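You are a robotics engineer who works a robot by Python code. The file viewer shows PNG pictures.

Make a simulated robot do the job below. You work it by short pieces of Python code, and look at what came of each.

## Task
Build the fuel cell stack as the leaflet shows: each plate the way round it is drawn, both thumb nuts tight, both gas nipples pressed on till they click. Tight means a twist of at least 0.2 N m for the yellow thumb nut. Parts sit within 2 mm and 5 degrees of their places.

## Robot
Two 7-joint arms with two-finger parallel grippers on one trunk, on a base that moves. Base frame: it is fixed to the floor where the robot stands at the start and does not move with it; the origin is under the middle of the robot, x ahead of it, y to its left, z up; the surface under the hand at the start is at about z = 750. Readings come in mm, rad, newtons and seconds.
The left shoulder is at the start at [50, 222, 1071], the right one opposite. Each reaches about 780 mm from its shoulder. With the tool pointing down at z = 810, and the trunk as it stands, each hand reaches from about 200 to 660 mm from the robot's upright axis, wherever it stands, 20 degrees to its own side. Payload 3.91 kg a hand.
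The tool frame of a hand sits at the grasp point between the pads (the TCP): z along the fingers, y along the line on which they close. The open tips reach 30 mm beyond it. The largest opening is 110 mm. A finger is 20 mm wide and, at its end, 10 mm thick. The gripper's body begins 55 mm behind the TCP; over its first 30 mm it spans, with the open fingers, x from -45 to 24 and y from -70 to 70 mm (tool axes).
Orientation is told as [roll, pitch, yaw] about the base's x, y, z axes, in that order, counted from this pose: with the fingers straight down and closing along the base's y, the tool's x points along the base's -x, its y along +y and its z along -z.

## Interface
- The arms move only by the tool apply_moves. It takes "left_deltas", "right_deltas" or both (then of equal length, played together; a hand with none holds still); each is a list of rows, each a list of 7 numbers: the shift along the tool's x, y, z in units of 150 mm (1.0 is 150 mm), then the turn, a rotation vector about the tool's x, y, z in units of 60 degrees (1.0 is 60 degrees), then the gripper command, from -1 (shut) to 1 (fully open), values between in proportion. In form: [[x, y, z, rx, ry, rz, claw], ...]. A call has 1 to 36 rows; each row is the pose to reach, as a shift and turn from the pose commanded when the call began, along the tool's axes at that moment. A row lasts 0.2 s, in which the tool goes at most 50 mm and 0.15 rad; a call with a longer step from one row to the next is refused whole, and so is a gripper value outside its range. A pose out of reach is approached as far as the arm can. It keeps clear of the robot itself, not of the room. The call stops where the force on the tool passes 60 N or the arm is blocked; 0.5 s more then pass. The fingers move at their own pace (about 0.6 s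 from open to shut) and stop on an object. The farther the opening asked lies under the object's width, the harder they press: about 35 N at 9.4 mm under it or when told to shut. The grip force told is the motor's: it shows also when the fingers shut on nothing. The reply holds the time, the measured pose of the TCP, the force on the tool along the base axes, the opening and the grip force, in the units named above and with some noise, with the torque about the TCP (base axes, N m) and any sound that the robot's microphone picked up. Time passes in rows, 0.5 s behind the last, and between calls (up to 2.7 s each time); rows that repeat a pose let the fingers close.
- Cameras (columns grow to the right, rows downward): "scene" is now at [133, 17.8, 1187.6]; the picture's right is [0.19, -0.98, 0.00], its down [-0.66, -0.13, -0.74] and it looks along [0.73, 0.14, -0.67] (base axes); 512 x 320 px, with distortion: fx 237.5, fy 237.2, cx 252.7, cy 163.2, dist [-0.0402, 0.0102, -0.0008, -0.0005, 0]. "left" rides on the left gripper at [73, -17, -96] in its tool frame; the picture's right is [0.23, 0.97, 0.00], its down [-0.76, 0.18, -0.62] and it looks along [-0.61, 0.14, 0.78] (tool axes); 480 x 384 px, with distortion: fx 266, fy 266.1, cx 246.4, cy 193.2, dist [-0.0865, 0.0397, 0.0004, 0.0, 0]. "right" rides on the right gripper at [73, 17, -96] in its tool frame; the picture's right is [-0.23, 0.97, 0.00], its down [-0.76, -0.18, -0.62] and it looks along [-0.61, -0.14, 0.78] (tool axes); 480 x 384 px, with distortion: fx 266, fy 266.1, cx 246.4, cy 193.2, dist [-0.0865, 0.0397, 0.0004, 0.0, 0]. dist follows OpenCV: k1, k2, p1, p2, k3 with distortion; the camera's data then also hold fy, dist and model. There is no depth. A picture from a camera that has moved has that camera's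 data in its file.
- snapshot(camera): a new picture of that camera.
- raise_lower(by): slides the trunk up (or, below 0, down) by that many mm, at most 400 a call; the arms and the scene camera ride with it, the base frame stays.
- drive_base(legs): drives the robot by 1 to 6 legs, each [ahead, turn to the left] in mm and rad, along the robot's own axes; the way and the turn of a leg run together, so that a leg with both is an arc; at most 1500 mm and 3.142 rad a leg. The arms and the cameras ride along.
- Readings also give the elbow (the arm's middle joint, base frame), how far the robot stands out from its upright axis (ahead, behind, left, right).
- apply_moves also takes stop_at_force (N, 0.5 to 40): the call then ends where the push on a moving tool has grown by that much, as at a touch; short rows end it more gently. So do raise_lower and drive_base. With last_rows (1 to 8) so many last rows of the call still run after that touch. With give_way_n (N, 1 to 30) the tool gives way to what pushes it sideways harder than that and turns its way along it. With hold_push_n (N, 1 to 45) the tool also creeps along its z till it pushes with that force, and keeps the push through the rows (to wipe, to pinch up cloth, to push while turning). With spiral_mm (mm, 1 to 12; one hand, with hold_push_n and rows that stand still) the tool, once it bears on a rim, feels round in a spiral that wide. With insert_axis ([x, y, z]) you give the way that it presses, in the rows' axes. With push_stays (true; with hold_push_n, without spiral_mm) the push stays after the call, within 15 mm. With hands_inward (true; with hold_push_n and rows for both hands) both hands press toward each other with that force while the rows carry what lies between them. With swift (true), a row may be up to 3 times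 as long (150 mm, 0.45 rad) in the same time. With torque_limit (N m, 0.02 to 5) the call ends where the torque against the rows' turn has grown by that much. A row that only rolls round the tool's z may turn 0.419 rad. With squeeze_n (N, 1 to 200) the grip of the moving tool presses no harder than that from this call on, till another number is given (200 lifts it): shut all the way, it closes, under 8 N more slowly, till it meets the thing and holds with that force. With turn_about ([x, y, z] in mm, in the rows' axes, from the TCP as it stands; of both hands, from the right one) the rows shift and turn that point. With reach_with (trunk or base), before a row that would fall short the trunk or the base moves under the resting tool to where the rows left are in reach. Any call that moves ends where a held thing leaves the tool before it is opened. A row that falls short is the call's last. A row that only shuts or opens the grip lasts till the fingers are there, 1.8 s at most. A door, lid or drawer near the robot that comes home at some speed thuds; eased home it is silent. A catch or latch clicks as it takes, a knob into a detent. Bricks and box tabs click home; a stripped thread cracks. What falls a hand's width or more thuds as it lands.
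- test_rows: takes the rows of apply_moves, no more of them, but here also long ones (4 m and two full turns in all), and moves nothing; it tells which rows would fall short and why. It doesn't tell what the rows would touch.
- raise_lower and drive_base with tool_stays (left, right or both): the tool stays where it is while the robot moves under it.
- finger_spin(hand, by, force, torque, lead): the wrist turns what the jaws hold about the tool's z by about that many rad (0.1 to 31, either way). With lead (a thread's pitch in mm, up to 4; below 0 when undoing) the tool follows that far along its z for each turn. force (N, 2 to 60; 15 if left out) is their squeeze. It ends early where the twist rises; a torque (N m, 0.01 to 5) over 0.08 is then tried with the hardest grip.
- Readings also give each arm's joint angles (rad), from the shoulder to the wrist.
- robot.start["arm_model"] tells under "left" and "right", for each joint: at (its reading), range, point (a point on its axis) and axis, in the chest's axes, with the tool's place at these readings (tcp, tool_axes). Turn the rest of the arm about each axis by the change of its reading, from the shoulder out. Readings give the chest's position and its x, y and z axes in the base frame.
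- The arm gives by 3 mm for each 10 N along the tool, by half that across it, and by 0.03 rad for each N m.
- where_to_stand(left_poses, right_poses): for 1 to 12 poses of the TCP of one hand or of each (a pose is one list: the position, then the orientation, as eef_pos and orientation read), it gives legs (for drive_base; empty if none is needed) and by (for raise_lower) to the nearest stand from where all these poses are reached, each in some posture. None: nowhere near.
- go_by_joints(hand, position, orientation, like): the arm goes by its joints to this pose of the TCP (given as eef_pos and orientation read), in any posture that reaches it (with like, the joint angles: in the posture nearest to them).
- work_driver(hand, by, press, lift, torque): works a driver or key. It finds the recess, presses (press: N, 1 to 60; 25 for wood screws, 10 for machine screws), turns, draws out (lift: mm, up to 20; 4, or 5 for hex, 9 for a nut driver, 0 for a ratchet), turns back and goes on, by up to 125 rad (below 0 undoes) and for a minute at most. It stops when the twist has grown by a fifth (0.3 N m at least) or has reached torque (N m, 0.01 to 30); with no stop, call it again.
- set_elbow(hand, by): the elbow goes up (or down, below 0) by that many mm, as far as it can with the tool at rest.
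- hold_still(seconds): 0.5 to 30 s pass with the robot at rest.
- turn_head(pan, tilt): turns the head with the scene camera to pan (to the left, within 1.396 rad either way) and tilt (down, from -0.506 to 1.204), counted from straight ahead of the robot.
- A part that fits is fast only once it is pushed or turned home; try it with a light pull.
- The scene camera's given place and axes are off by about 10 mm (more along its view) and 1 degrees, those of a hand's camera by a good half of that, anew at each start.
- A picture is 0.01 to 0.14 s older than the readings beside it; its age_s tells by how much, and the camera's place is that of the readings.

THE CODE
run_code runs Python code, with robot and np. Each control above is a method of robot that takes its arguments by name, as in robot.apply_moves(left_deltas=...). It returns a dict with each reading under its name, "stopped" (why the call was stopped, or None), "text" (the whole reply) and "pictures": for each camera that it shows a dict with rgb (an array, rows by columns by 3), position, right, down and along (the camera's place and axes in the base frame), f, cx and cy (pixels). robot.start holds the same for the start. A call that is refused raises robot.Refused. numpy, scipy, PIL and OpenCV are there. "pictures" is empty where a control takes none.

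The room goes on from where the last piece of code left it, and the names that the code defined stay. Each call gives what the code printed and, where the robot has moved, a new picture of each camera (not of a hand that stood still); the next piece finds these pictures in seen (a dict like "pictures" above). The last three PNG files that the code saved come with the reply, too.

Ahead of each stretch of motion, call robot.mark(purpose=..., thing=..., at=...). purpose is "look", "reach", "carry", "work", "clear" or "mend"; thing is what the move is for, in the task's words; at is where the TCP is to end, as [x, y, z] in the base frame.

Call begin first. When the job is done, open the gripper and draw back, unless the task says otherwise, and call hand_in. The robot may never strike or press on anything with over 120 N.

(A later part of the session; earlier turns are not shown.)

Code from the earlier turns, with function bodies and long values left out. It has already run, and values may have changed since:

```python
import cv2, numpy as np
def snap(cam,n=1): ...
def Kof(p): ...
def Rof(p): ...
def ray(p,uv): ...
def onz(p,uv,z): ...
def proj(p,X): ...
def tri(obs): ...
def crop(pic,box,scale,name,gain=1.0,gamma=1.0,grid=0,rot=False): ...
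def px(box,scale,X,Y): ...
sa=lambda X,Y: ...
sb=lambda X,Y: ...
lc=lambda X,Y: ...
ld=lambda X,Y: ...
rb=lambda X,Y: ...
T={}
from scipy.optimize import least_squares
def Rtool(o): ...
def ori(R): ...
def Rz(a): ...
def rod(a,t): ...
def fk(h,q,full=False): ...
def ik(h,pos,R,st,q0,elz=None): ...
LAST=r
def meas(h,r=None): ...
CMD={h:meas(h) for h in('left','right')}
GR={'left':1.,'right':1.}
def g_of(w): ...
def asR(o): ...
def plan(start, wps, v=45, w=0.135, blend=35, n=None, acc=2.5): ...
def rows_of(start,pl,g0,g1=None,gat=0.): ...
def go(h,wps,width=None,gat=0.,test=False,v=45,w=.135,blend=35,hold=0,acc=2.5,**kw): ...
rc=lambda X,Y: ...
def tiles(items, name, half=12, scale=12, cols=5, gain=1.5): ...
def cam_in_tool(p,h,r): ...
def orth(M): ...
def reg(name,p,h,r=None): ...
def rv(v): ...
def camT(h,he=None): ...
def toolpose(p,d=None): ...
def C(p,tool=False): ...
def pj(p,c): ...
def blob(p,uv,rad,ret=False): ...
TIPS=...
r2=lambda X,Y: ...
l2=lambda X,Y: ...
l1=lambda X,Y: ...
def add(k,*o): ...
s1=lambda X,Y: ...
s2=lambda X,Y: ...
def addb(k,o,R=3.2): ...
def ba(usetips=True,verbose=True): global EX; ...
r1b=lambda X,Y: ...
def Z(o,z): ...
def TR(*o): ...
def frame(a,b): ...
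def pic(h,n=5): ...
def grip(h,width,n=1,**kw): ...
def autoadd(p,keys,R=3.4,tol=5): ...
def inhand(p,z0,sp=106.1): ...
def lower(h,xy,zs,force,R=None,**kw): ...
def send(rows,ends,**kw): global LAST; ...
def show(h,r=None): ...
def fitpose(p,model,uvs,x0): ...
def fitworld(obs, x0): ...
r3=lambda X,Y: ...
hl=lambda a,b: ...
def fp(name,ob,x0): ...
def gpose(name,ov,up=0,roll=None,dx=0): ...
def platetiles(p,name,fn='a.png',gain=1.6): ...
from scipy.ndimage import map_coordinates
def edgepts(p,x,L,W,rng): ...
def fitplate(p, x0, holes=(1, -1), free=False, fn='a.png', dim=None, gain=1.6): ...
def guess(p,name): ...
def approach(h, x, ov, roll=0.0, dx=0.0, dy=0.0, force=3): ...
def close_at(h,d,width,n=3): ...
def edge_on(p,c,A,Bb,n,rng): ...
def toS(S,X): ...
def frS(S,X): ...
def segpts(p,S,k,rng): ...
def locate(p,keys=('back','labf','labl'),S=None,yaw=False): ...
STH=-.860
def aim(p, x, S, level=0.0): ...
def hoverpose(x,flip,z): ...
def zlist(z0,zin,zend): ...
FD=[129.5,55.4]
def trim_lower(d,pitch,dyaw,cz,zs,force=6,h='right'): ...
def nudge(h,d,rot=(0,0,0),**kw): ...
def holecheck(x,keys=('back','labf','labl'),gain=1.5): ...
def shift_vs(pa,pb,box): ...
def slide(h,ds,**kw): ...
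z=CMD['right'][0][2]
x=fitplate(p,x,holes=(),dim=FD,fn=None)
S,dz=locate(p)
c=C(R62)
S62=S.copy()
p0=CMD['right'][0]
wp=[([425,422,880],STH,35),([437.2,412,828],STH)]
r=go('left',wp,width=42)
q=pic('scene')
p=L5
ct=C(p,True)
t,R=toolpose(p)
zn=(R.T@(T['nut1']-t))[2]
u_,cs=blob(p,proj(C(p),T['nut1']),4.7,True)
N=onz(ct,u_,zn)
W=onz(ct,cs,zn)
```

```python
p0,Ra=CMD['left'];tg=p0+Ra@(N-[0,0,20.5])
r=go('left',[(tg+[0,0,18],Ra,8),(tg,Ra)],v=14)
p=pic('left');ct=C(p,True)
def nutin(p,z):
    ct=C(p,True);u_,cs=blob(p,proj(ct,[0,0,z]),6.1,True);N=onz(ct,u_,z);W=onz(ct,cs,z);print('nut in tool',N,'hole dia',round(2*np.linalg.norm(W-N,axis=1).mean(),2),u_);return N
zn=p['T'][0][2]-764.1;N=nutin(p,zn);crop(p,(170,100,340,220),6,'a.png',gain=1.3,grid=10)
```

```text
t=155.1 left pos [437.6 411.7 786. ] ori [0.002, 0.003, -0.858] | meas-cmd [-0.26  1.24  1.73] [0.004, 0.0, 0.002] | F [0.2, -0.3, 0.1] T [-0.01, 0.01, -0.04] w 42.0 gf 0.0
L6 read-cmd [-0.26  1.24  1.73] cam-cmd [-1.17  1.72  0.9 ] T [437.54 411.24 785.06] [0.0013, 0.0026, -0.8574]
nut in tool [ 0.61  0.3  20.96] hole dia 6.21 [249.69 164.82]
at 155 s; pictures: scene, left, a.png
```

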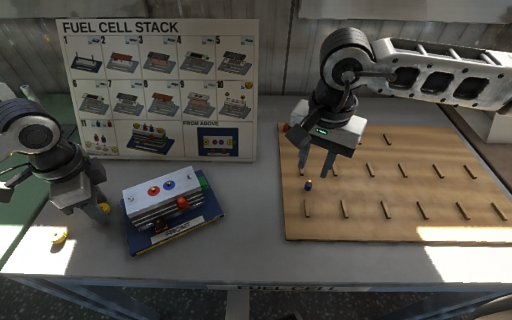

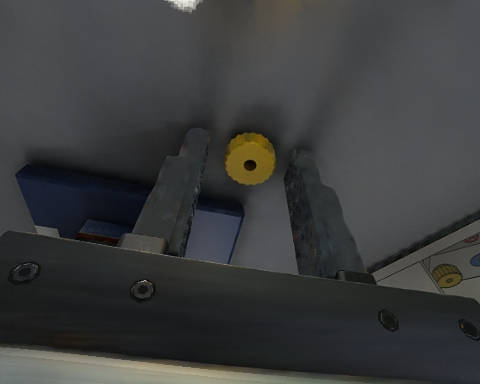

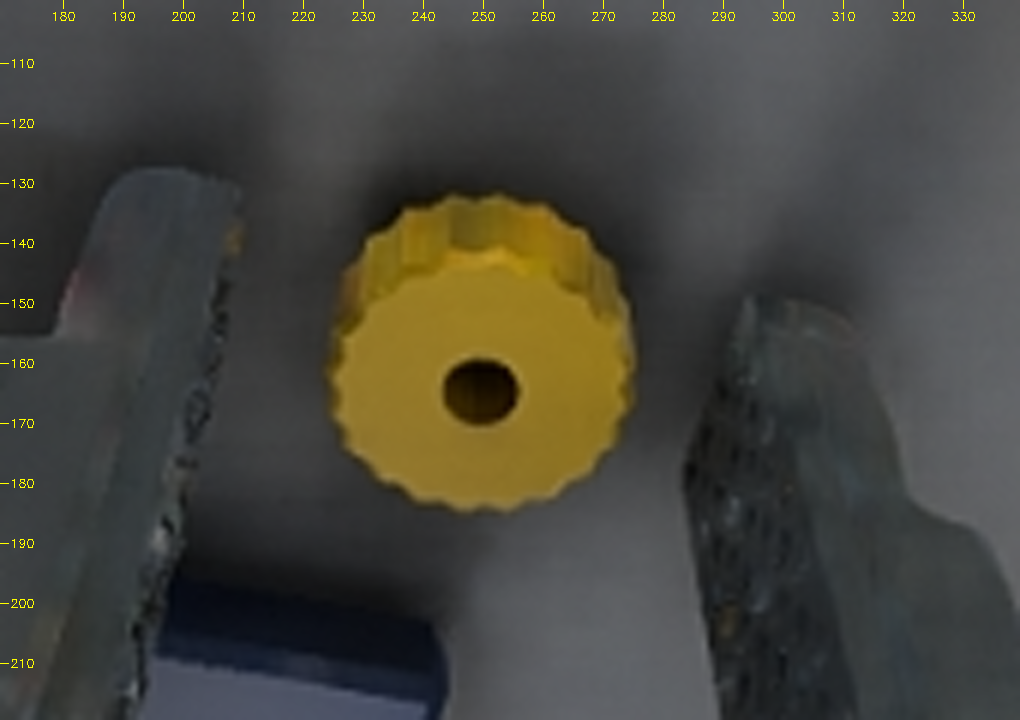

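```python
r=close_at('left',[.3,0,0],19,2)
p=pic('left');N=nutin(p,21)
assert 22<r['left_width']<28
SL=np.array([474.1,279.,STH]);RR=frS(SL,[53,0,833]);RL=frS(SL,[-53,0,833])
robot.mark(purpose='carry',thing='first thumb nut',at=[RR[0],RR[1],862])
p0,Ra=CMD['left']
r=go('left',[([p0[0],p0[1]-5,900],STH,50),([RR[0]+.5,RR[1]-1.2,890],STH)]);print(r['left_joint angles'],r['left_elbow'])
p=pic('left');N=nutin(p,21);crop(p,(130,0,380,230),5,'a.png',gain=1.2,grid=10)
```

```text
t=155.8 left pos [437.6 411.7 785.9] ori [0.002, 0.003, -0.858] | meas-cmd [-0.07  1.01  1.63] [0.004, 0.0, 0.002] | F [-0.3, 0.0, 0.9] T [0.01, -0.03, -0.01] w 24.9 gf 20.4
L7 read-cmd [-0.07  1.01  1.63] cam-cmd [-0.99  1.49  0.79] T [437.45 411.34 785.  ] [0.0013, 0.0026, -0.8574]
nut in tool [ 0.33 -0.14 21.  ] hole dia 6.22 [248.69 165.07]
t=158.1 left pos [508.5 239.3 888.8] ori [0.002, 0.003, -0.858] | meas-cmd [-0.68  1.67 -1.2 ] [0.004, 0.0, 0.002] | F [0.4, 0.1, -0.2] T [0.04, -0.02, 0.0] w 24.9 gf 20.7
[1.606, 0.332, -1.574, 1.689, 1.604, -1.576, -0.003] [306.3, 441.0, 1081.0]
L8 read-cmd [-0.68  1.67 -1.2 ] cam-cmd [ 0.01  1.76 -1.31] T [508.94 238.57 889.32] [0.0013, 0.0025, -0.8585]
nut in tool [ 0.32 -0.16 21.  ] hole dia 6.22 [248.64 165.07]
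at 158 s; pictures: scene, left, a.png
```

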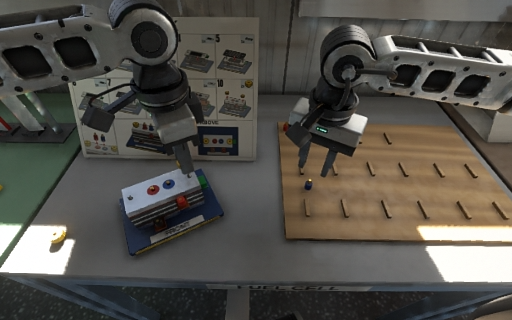

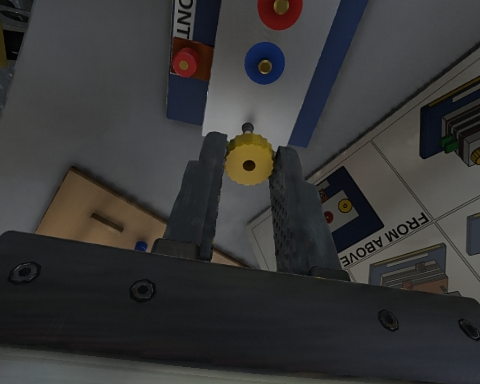

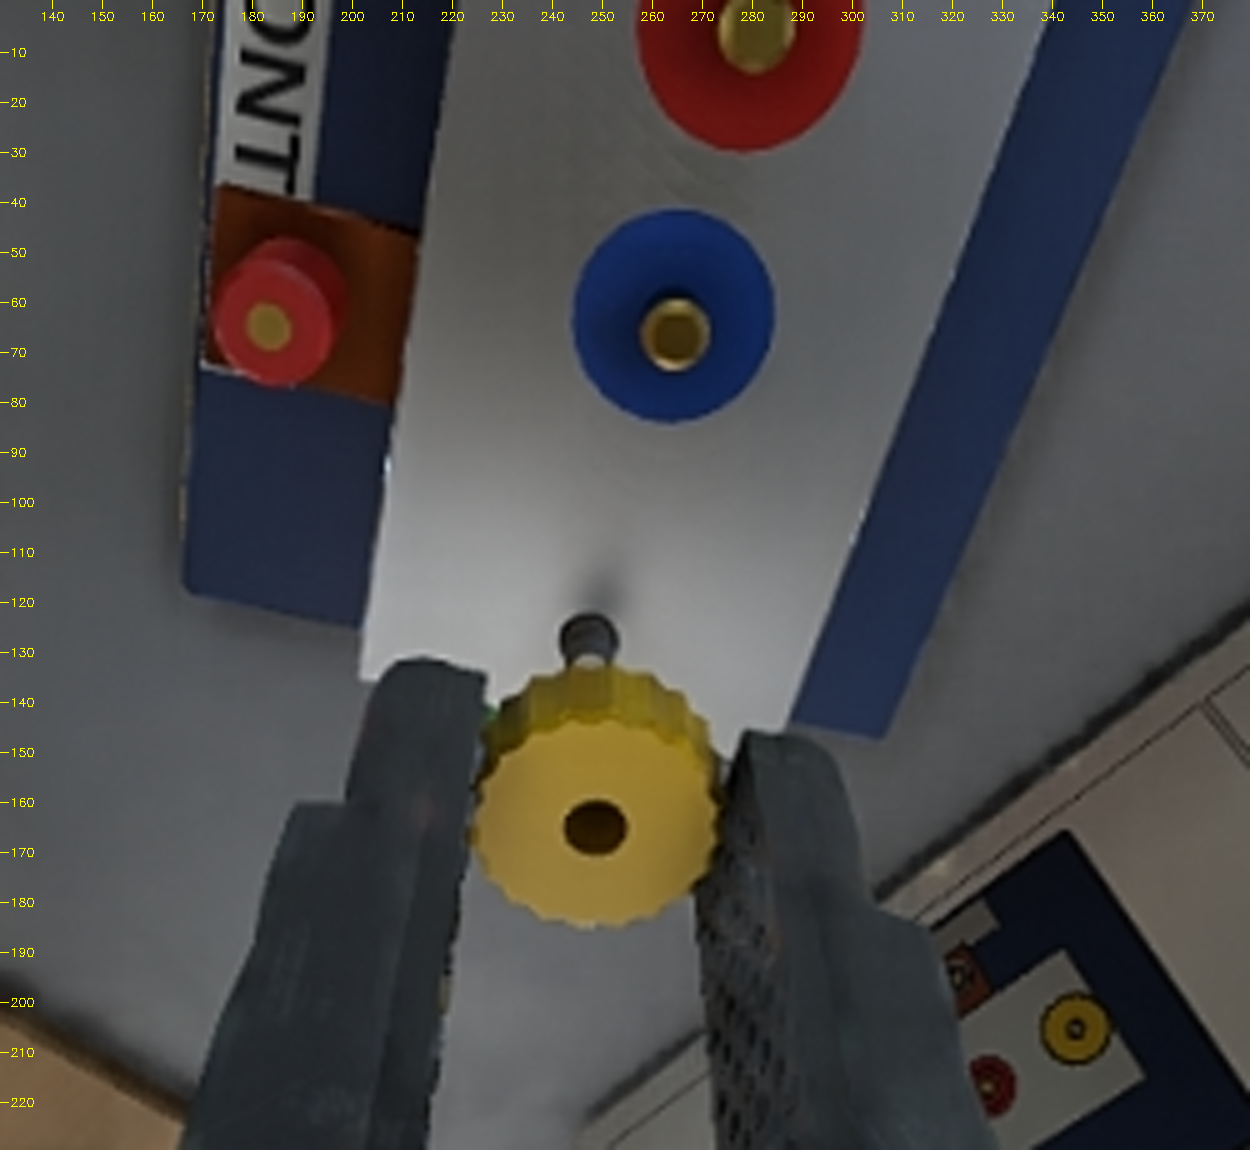

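```python
ZT=824.7
def disc(p,col,S=SL,arc=(0,360)):
    c=C(p);cen=frS(S,[-13.6 if col=='red' else 14.4,0,ZT]);im=p['rgbf'];ch=(im[...,0]-im[...,1]) if col=='red' else (im[...,2]-im[...,0]);rad=10.8
    for rng in(4.5,2):
        P_=[]
        for a in np.radians(np.linspace(*arc,72)):
            s=np.arange(rad-rng,rad+rng,.1);W=cen+s[:,None]*[np.cos(a+S[2]),np.sin(a+S[2]),0];q=proj(c,W)
            if q[:,1].min()<1:continue
            pr=np.stack([map_coordinates(im[...,k],[q[:,1],q[:,0]],order=1) for k in range(3)],1);cc=map_coordinates(ch,[q[:,1],q[:,0]],order=1)
            gr=np.linalg.norm(pr[6:]-pr[:-6],axis=1);i=gr.argmax()
            if cc[0]-cc[-1]<15 or i<3 or i>len(gr)-4:continue
            w=gr[i-3:i+4]**2;P_.append(w@W[i:i+7]/w.sum())
        P_=np.array(P_);s=least_squares(lambda y:np.r_[np.linalg.norm(P_[:,:2]-y[:2],axis=1)-y[2],.5*(y[2]-10.8)],[*cen[:2],rad],loss='cauchy',f_scale=.3);cen=np.r_[s.x[:2],ZT];rad=s.x[2]
    print(p['name'],col,cen,'r',round(rad,2),len(P_),round(np.median(np.abs(s.fun)),2));return cen
for col in('red','blue'):print(toS(S62,disc(R62,col,S62)))
b=disc(p,'blue');a=disc(p,'red');ax=np.array([np.cos(STH),np.sin(STH),0]);ay=np.array([-ax[1],ax[0],0])
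rod=b+38.6*ax-.1*ay;t,R=toolpose(p)
print('rod',rod,'hole',onz(C(p),px((130,0),5,589,641),ZT),'nut bottom',t+R@[.3,-.1,34],np.arctan2(*(b-a)[[1,0]]))
```

```text
R62 red [465.57 288.62 824.7 ] r 10.92 72 0.08
[[-13.41   0.06 824.7 ]]
R62 blue [483.82 267.41 824.7 ] r 10.9 62 0.09
[[ 14.57   0.05 824.7 ]]
L8 blue [483.39 267.32 824.7 ] r 10.93 72 0.06
L8 red [465.2  288.59 824.7 ] r 10.94 39 0.07
rod [508.49 238.01 824.7 ] hole [508.52 237.7  824.7 ] nut bottom [508.65 238.82 855.32] -0.8631650058431795
at 158 s; pictures: none, as the robot has not moved
```

```python
def nuterr(col,along,N,arc=(0,360)):
    p=pic('left');b=disc(p,col,arc=arc);rod_=b+along*ax-.15*ay;t,R=toolpose(p);e=(rod_-(t+R@[N[0],N[1],34]))[:2]
    print('rod-nut',e,'tool',(R.T@[*e,0])[:2]);return p,e
del rod
def rod(a,t):
    K=np.array([[0,-a[2],a[1]],[a[2],0,-a[0]],[-a[1],a[0],0]]);return np.eye(3)+np.sin(t)*K+(1-np.cos(t))*K@K
p0,Ra=CMD['left']
r=go('left',[(p0+[-.2,-.8,-19],[-.002,-.003,STH])],v=10,acc=1.5)
p,e=nuterr('blue',38.55,N);crop(p,(130,0,380,230),4,'a.png',gain=1.2,grid=10)
```

```text
t=159.1 left pos [508.  238.8 871.9] ori [-0.004, -0.005, -0.858] | meas-cmd [-0.98  1.97  0.9 ] [-0.003, 0.0, 0.002] | F [0.2, 0.6, 0.1] T [-0.03, 0.02, 0.0] w 24.9 gf 20.7
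L9 read-cmd [-0.98  1.97  0.9 ] cam-cmd [-0.99  2.19 -0.06] T [508.44 237.96 871.3 ] [-0.0027, -0.0046, -0.8584]
L9 blue [483.24 266.78 824.7 ] r 10.95 72 0.05
rod-nut [ 0.13 -0.46] tool [-0.43 -0.2 ]
at 159 s; pictures: scene, left, a.png
```

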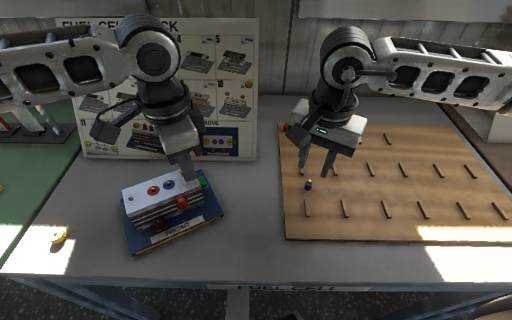

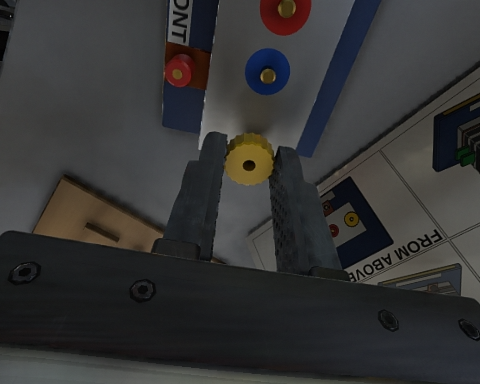

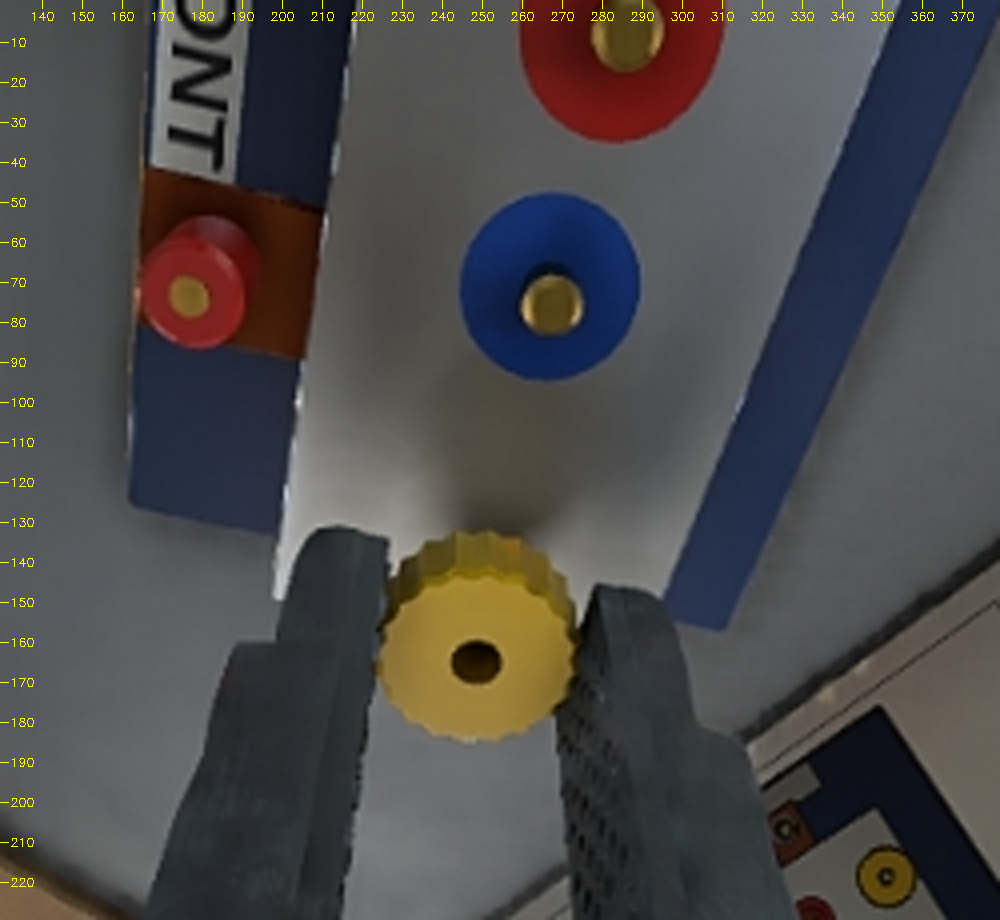

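```python
p0,Ra=CMD['left']
r=lower('left',p0[:2]+.8*e,list(np.arange(p0[2]-1.5,856,-1.5)),4,R=[-.001,-.0015,STH])
p,e=nuterr('blue',38.55,N);N2=nutin(p,21);crop(p,(130,0,380,230),4,'a.png',gain=1.2,grid=10)
q=pic('scene');crop(q,(160,150,220,200),14,'b.png',gain=1.7,grid=10)
```

```text
t=160.4 left pos [508.3 237.1 870.2] ori [-0.004, -0.004, -0.858] | meas-cmd [-0.72  0.42 -0.18] [-0.003, 0.001, 0.002] | F [-1.3, 0.5, 0.6] T [0.07, 0.0, 0.0] w 24.9 gf 20.4
    ["stopped in row 4 (left hand): the force on the tool changed by as much as was asked; the commanded pose now lies on the row's line, as far along as the tool got"]
L10 read-cmd [-0.72  0.42 -0.18] cam-cmd [-0.39  1.59 -1.37] T [508.69 237.15 870.04] [-0.0033, -0.003, -0.8581]
L10 blue [483.14 266.58 824.7 ] r 11.0 72 0.06
rod-nut [-0.17  0.13] tool [ 0.21 -0.04]
nut in tool [ 0.33 -0.17 21.  ] hole dia 6.2 [248.62 165.04]
at 160 s; pictures: scene, a.png, b.png
```

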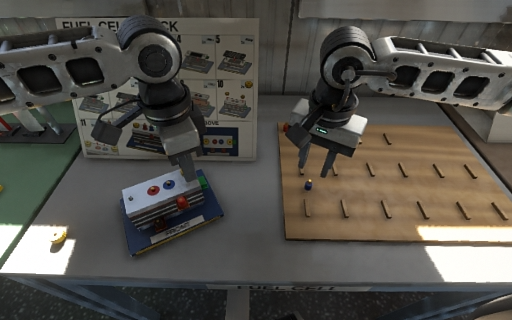

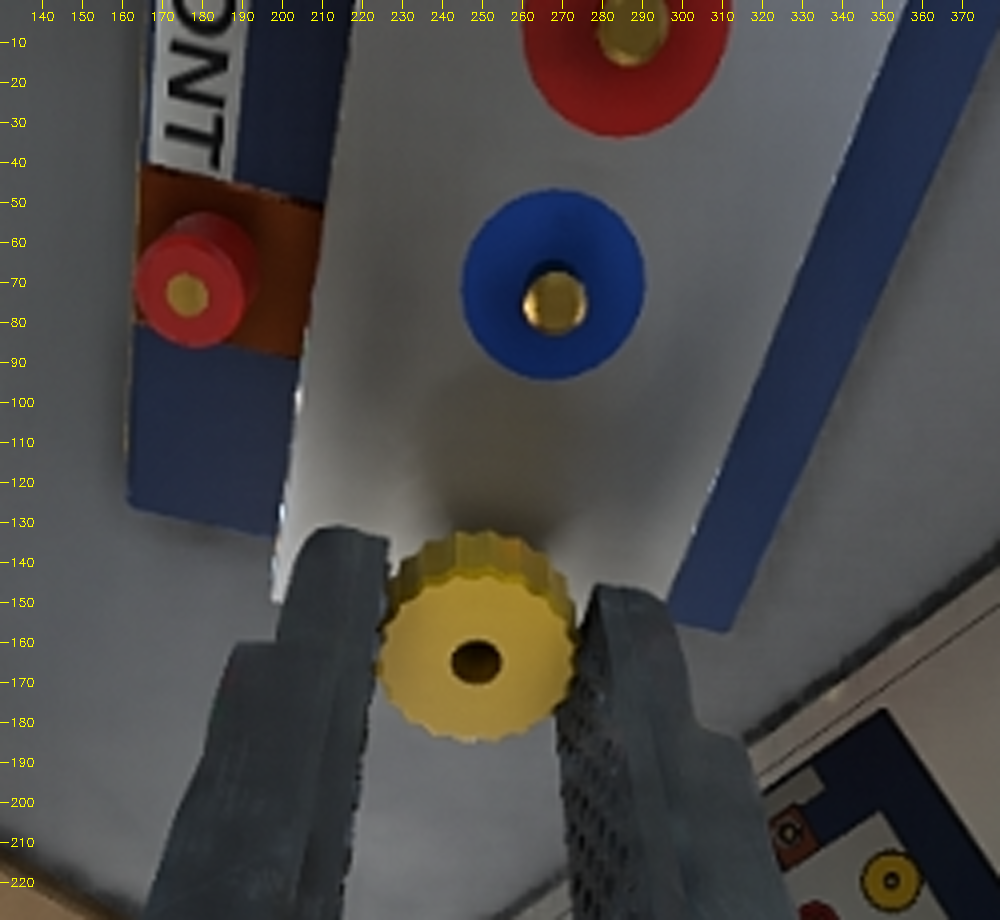

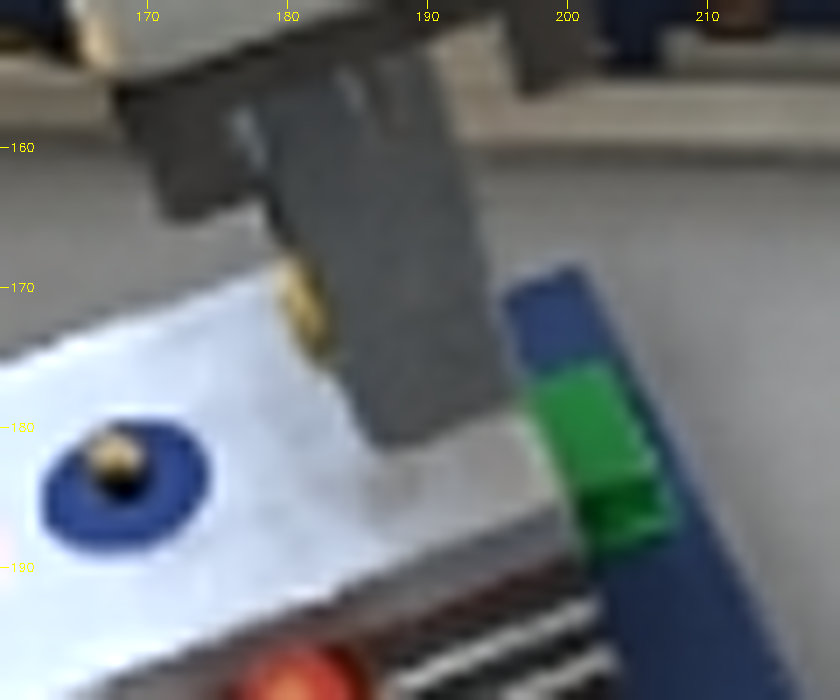

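```python
robot.mark(purpose='work',thing='first thumb nut',at=[508.5,237.5,860])
def twist(h,ang,step=.3,**kw):
    n=int(np.ceil(abs(ang)/step))+1;a=np.cumsum(np.r_[.5,np.ones(n-2),.5]);a=a/a[-1]*ang;p0,Ra=CMD[h]
    return send({h:[[0,0,0,0,0,float(t/(np.pi/3)),GR[h]] for t in a]},{h:(p0,Ra@rv([0,0,ang]))},**kw)
r=twist('left',2.7,hold_push_n=5,torque_limit=.15);print(r['text'])
p=pic('left');N2=nutin(p,21);crop(p,(130,0,380,230),4,'a.png',gain=1.2,grid=10)
q=pic('scene');crop(q,(160,150,220,200),14,'b.png',gain=1.7,grid=10)
```

```text
t=163.0 left pos [507.6 238.4 864.7] ori [0.0, -0.005, 2.722] | meas-cmd [0. 0. 0.] [0.005, 0.005, -0.001] | F [-3.6, 2.3, 6.0] T [-0.01, 0.1, 0.03] w 24.8 gf 20.2
time: 163.0
left_eef_pos: [507.6, 238.4, 864.7]
left_orientation: [0.0, -0.005, 2.722]
left_ft_force: [-3.6, 2.3, 6.0]
left_torque: [-0.01, 0.1, 0.03]
left_width: 24.8
left_gripper_force: 20.2
left_joint angles: [1.531, 0.33, -1.571, 1.686, 1.534, -1.569, -2.707]
left_elbow: [304.4, 441.4, 1057.6]
right_eef_pos: [583.4, 14.0, 850.2]
right_orientation: [-0.002, -0.007, -0.302]
right_ft_force: [0.4, -0.3, -0.2]
right_torque: [0.0, 0.01, 0.0]
right_width: 34.3
right_gripper_force: 0.1
right_joint angles: [1.332, 0.972, -1.396, 2.098, -1.703, 1.62, -1.227]
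right_elbow: [573.1, -276.2, 1029.9]
left joints allow a turn about the tool's z of: [0.175, -5.76]
trunk travel left (down, up): [-312.0, 171.0]
robot x, y, heading: [157.0, 16.1, 0.505]
stands out: [502.0, 293.0, 353.0, 520.0]
chest position: [152.6, 16.5, 1070.0]
chest axes: [[0.8764, 0.4815, 0.0005], [-0.4815, 0.8764, -0.0004], [-0.0006, 0.0001, 1.0]]
head pan, tilt: [-0.272, 0.852]
L11 read-cmd [0. 0. 0.] cam-cmd [-1.29  0.33 -0.27] T [507.34 238.47 864.65] [0.0, -0.0036, 2.7226]
nut in tool [ 0.52  0.07 21.  ] hole dia 5.89 [249.17 164.83]
at 163 s; pictures: scene, left, a.png, b.png
```

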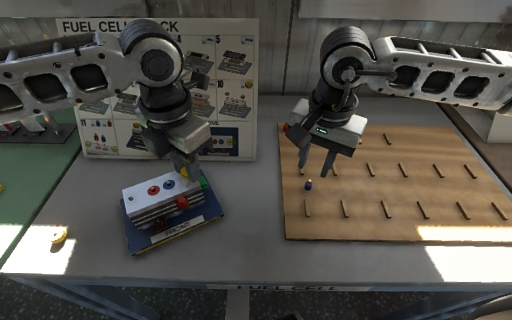

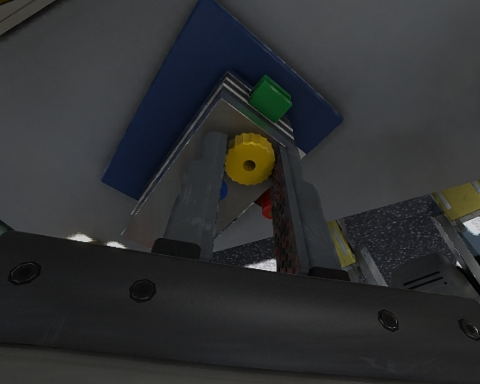

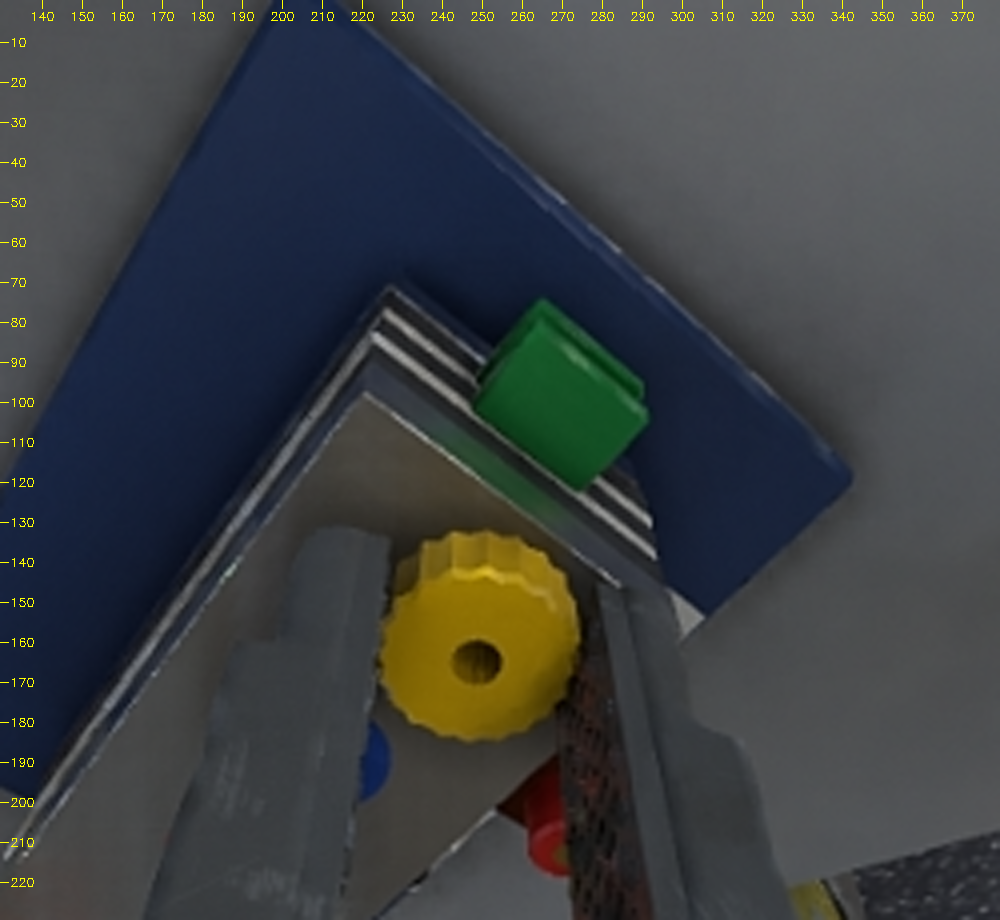

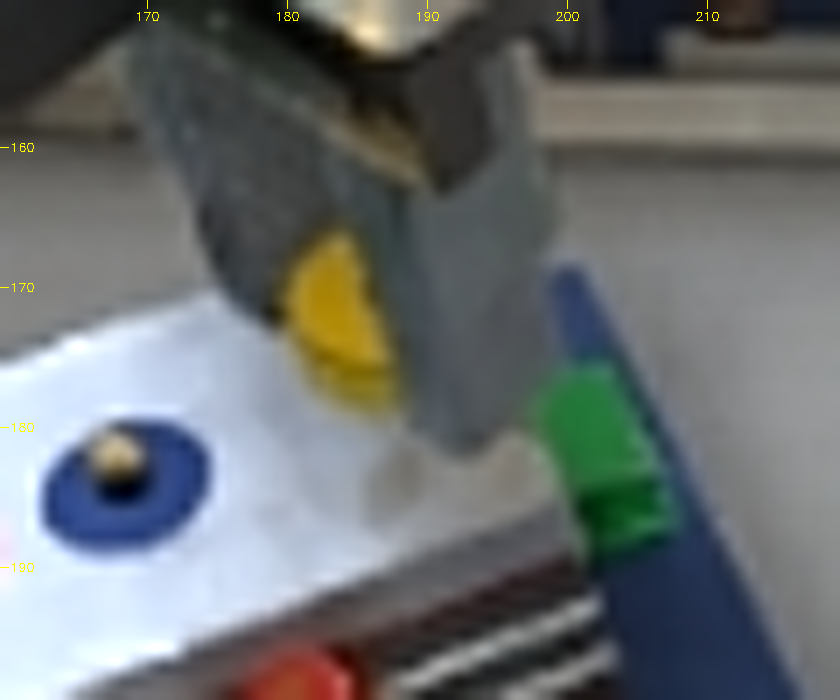

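```python
def spin(h,**kw):
    global LAST
    r=robot.finger_spin(hand=h,**kw);LAST=r;CMD[h]=meas(h);GR[h]=g_of(r[h+'_width']);show(h);print(r[h+'_joint angles']);return r
r=spin('left',by=12.5,force=15,torque=.35,lead=1.0)
p=pic('left');crop(p,(130,0,380,230),4,'a.png',gain=1.2,grid=10)
q=pic('scene');crop(q,(160,150,220,200),14,'b.png',gain=1.7,grid=10)
```

```text
t=197.1 left pos [508.  239.6 862.4] ori [-0.009, -0.007, -0.361] | meas-cmd [0. 0. 0.] [0.0, 0.0, 0.0] | F [-0.6, 0.4, -0.6] T [0.01, 0.01, 0.04] w 39.2 gf 0.0
    ['fingers rolled: 12.497', 'strokes: 6']
[1.121, 0.243, -1.079, 1.695, 1.155, -1.955, 0.396]
L12 read-cmd [0. 0. 0.] cam-cmd [ 0.43 -0.52  0.36] T [508.09 239.5  862.47] [-0.0085, -0.0069, -0.3611]
at 197 s; pictures: scene, left, a.png, b.png
```

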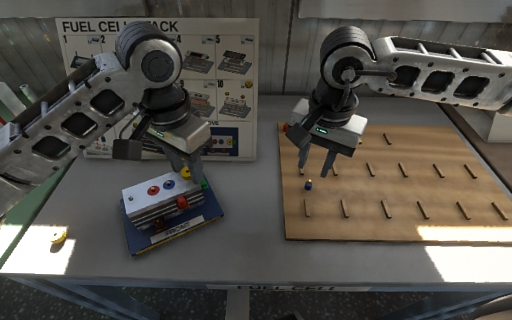

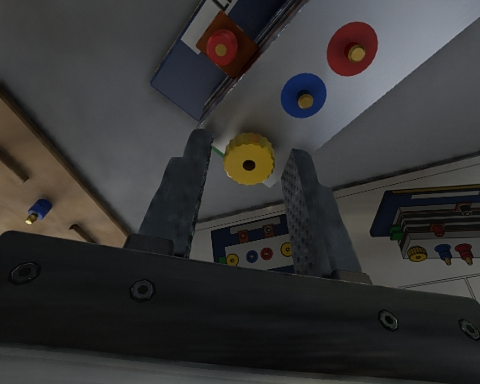

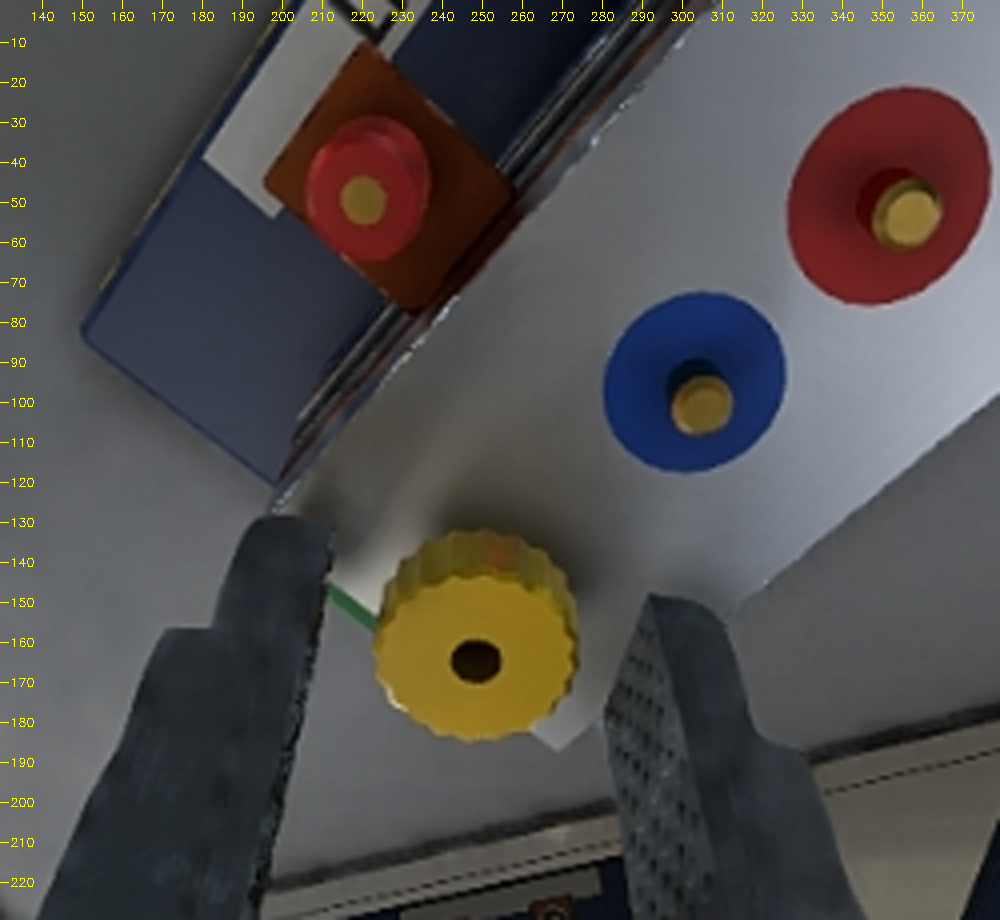

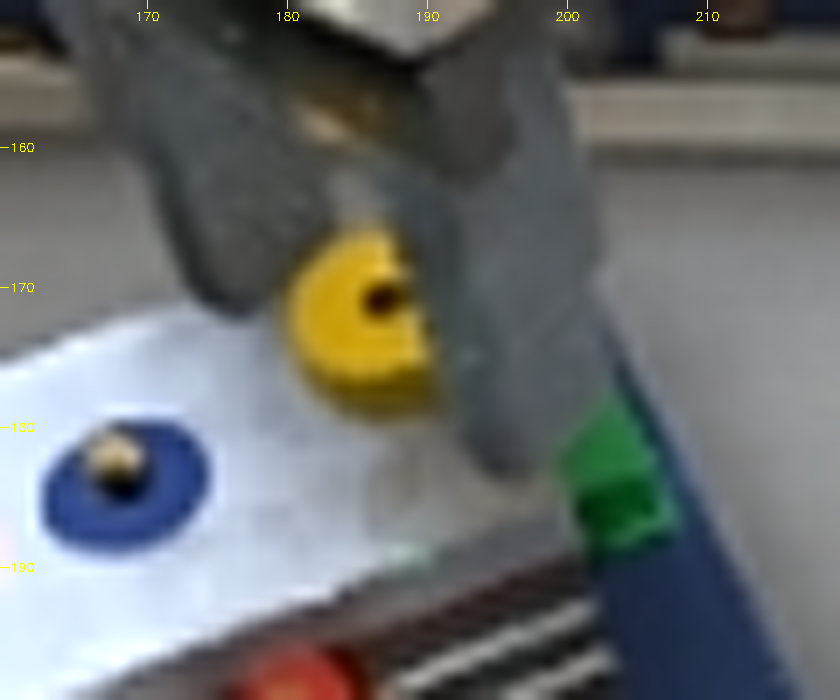

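```python
def nutz(p,col,along):
    b=disc(p,col);rod_=b+along*ax-.15*ay;c=C(p);u_=blob(p,proj(C(p,True),[0,0,21]),6.1);d=ray(c,u_)[0]
    s=((rod_-c['position'])[:2]@d[:2])/(d[:2]@d[:2]);X=c['position']+s*d;print('nut top',X,'rod',rod_);return X
nutz(L12,'blue',38.55);nutz(L10,'blue',38.55);print(LAST['left_elbow'])
r=spin('left',by=31,force=15,torque=.35,lead=1.0);print(r['text'])
p=pic('left');crop(p,(130,0,380,230),4,'a.png',gain=1.2,grid=10)
q=pic('scene');crop(q,(100,140,240,260),8,'b.png',gain=1.5,grid=10)
```

```text
L12 blue [482.87 268.47 824.7 ] r 10.88 72 0.06
nut top [507.92 239.19 841.06] rod [507.91 239.15 824.7 ]
L10 blue [483.14 266.58 824.7 ] r 11.0 72 0.06
nut top [508.2 237.3 849.3] rod [508.18 237.27 824.7 ]
[298.6, 415.3, 950.2]
t=244.3 left pos [508.4 239.1 861.1] ori [-0.005, -0.018, -0.807] | meas-cmd [0. 0. 0.] [0.0, 0.0, 0.0] | F [0.5, -0.7, 0.7] T [-0.02, 0.03, 0.01] w 38.8 gf 0.0
    ['fingers rolled: 15.76', 'strokes: 9', 'stopped: it turns too hard, or the strokes slip, at about 0.30 N m']
[1.087, 0.232, -1.045, 1.7, 1.119, -1.972, -0.068]
time: 244.3
left_eef_pos: [508.4, 239.1, 861.1]
left_orientation: [-0.005, -0.018, -0.807]
left_ft_force: [0.5, -0.7, 0.7]
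left_mean force: [0.29, 0.39, -0.09]
left_torque: [-0.02, 0.03, 0.01]
left_width: 38.8
left_gripper_force: 0.0
left_joint angles: [1.087, 0.232, -1.045, 1.7, 1.119, -1.972, -0.068]
left_elbow: [296.9, 405.3, 943.1]
right_eef_pos: [583.8, 14.0, 849.9]
right_orientation: [-0.002, -0.003, -0.302]
right_ft_force: [0.6, -0.1, -0.8]
right_mean force: [0.42, -0.04, -0.15]
right_torque: [-0.01, 0.04, 0.01]
right_width: 34.3
right_gripper_force: 0.1
right_joint angles: [1.332, 0.972, -1.396, 2.098, -1.703, 1.621, -1.227]
right_elbow: [573.1, -276.2, 1029.9]
trunk travel left (down, up): [-312.0, 171.0]
robot x, y, heading: [157.0, 16.1, 0.505]
stands out: [478.0, 293.0, 338.0, 520.0]
chest position: [153.0, 16.5, 1070.0]
chest axes: [[0.8764, 0.4816, 0.0], [-0.4816, 0.8764, 0.0], [0.0, 0.0, 1.0]]
head pan, tilt: [-0.272, 0.852]
fingers rolled: 15.76
strokes: 9
stopped: it turns too hard, or the strokes slip, at about 0.30 N m
L13 read-cmd [0. 0. 0.] cam-cmd [-0.43 -1.33 -0.63] T [508.31 238.83 860.97] [-0.0048, -0.0176, -0.809]
at 244 s; pictures: scene, left, a.png, b.png
```

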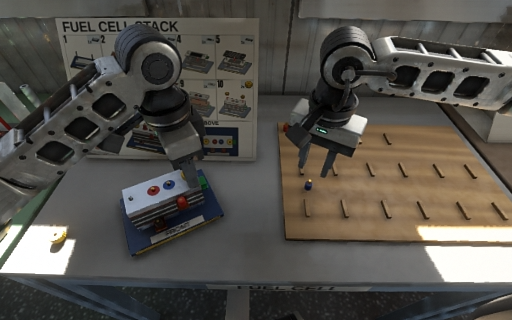

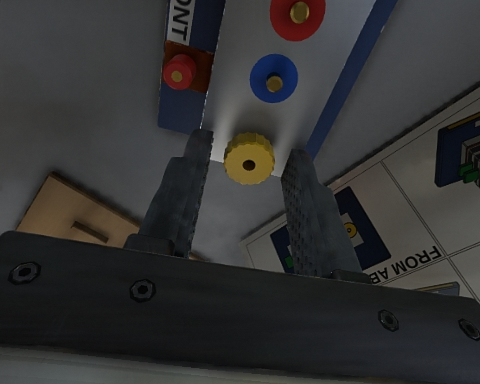

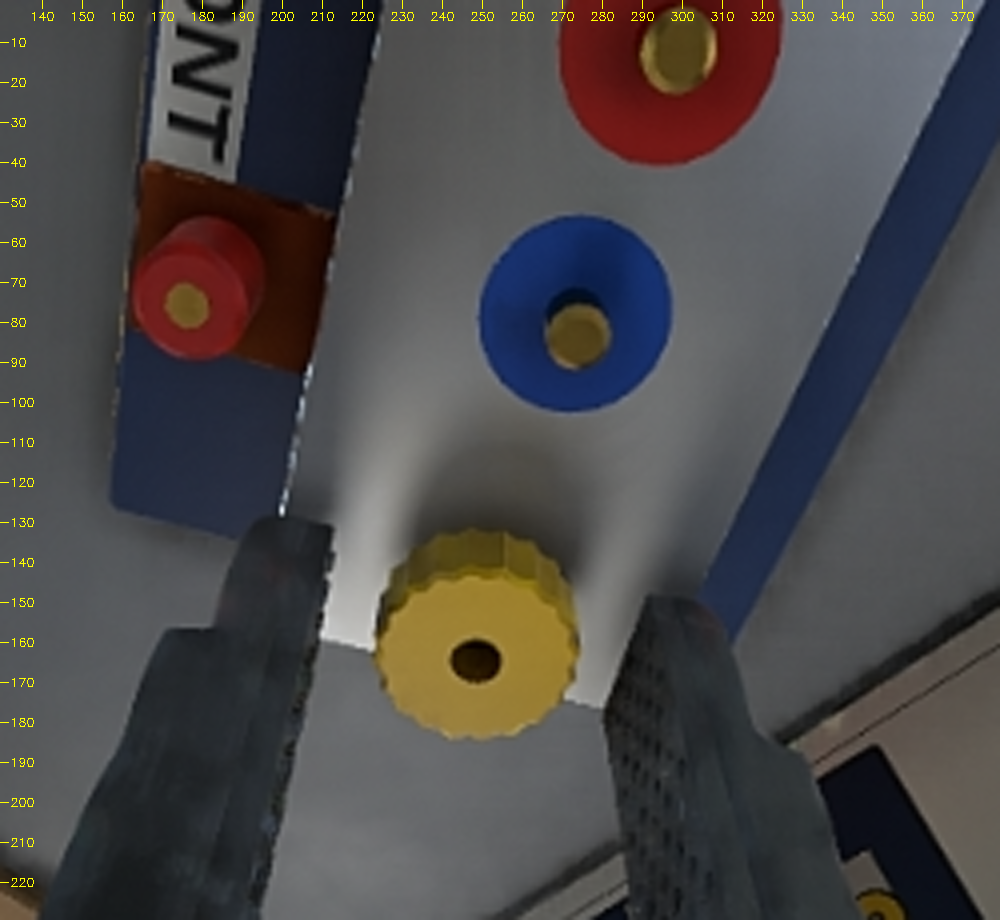

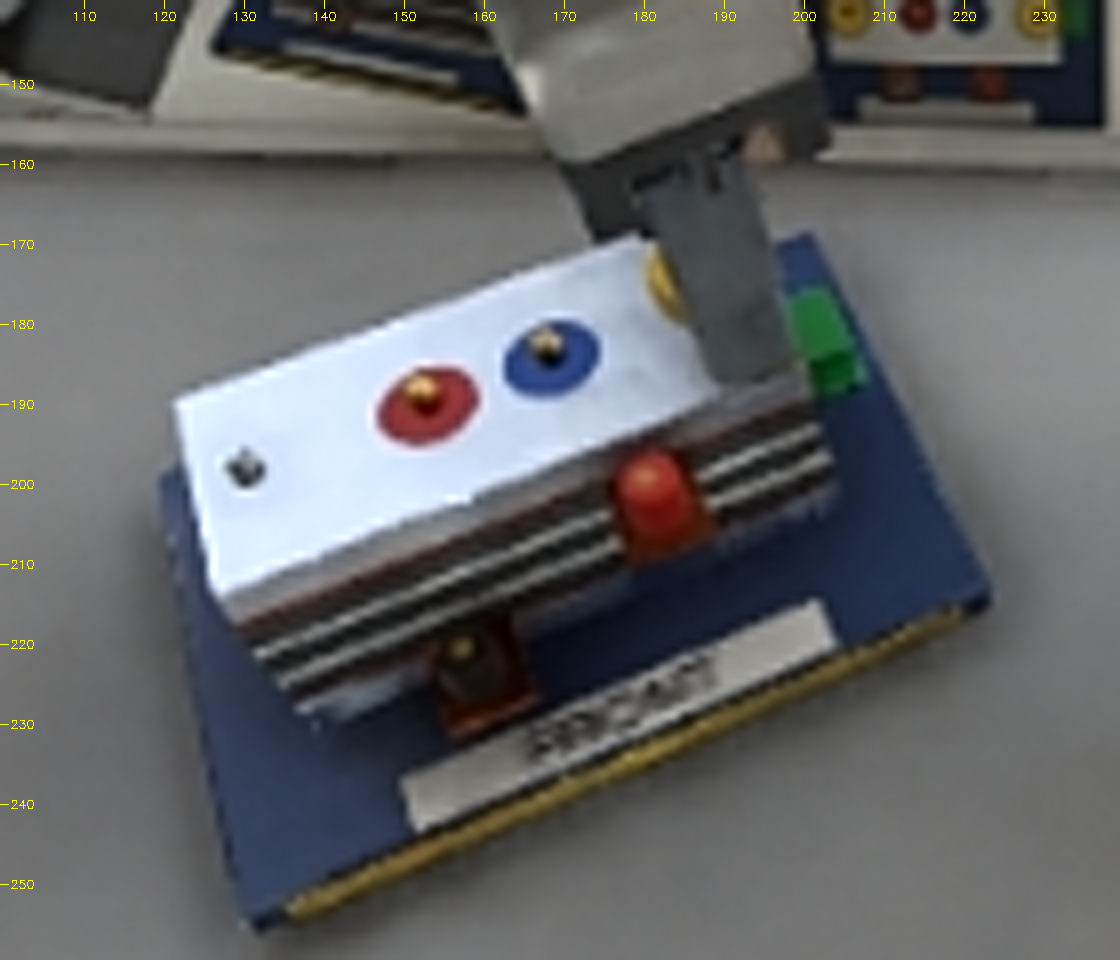

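```python
nutz(L13,'blue',38.55)
c=C(L5);tc=onz(c,px((60,0),3,551,528),762.8);print([(hh,proj(c,tc-[0,0,hh])) for hh in(10,12,14)],px((60,0),3,546,502))
robot.mark(purpose='reach',thing='second thumb nut',at=[366.7,459.5,785])
p0,Ra=CMD['left']
wp=[([p0[0],p0[1],900],-.75,18),([385,432,892],.4,35),([366.7,459.8,822],.4)]
go('left',wp+[([366.7,459.8,785],.4)],test=True)
r=go('left',wp,width=42,gat=.5);print(r['left_joint angles'],r['left_elbow'])
p=pic('left');crop(p,(170,70,340,220),6,'a.png',gain=1.,grid=10)
```

```text
L13 blue [483.48 267.83 824.7 ] r 10.92 72 0.04
nut top [508.43 238.39 839.19] rod [508.52 238.51 824.7 ]
[(10, array([243.41, 167.71])), (12, array([243.46, 166.23])), (14, array([243.5 , 164.77]))] (241.5, 166.83333333333334)
15 every row is in reach
t=247.5 left pos [367.8 460.2 822. ] ori [-0.004, 0.003, 0.392] | meas-cmd [1.1 0.4 0. ] [-0.005, 0.001, -0.008] | F [0.1, -0.2, 0.9] T [0.01, 0.01, 0.01] w 41.8 gf 0.1
[1.204, 1.119, -1.316, 1.946, 1.4, -1.557, 0.7] [83.8, 530.6, 1017.4]
L14 read-cmd [1.1 0.4 0. ] cam-cmd [0.39 1.29 0.4 ] T [367.16 460.2  822.08] [-0.003, 0.0025, 0.3938]
at 248 s; pictures: scene, left, a.png
```

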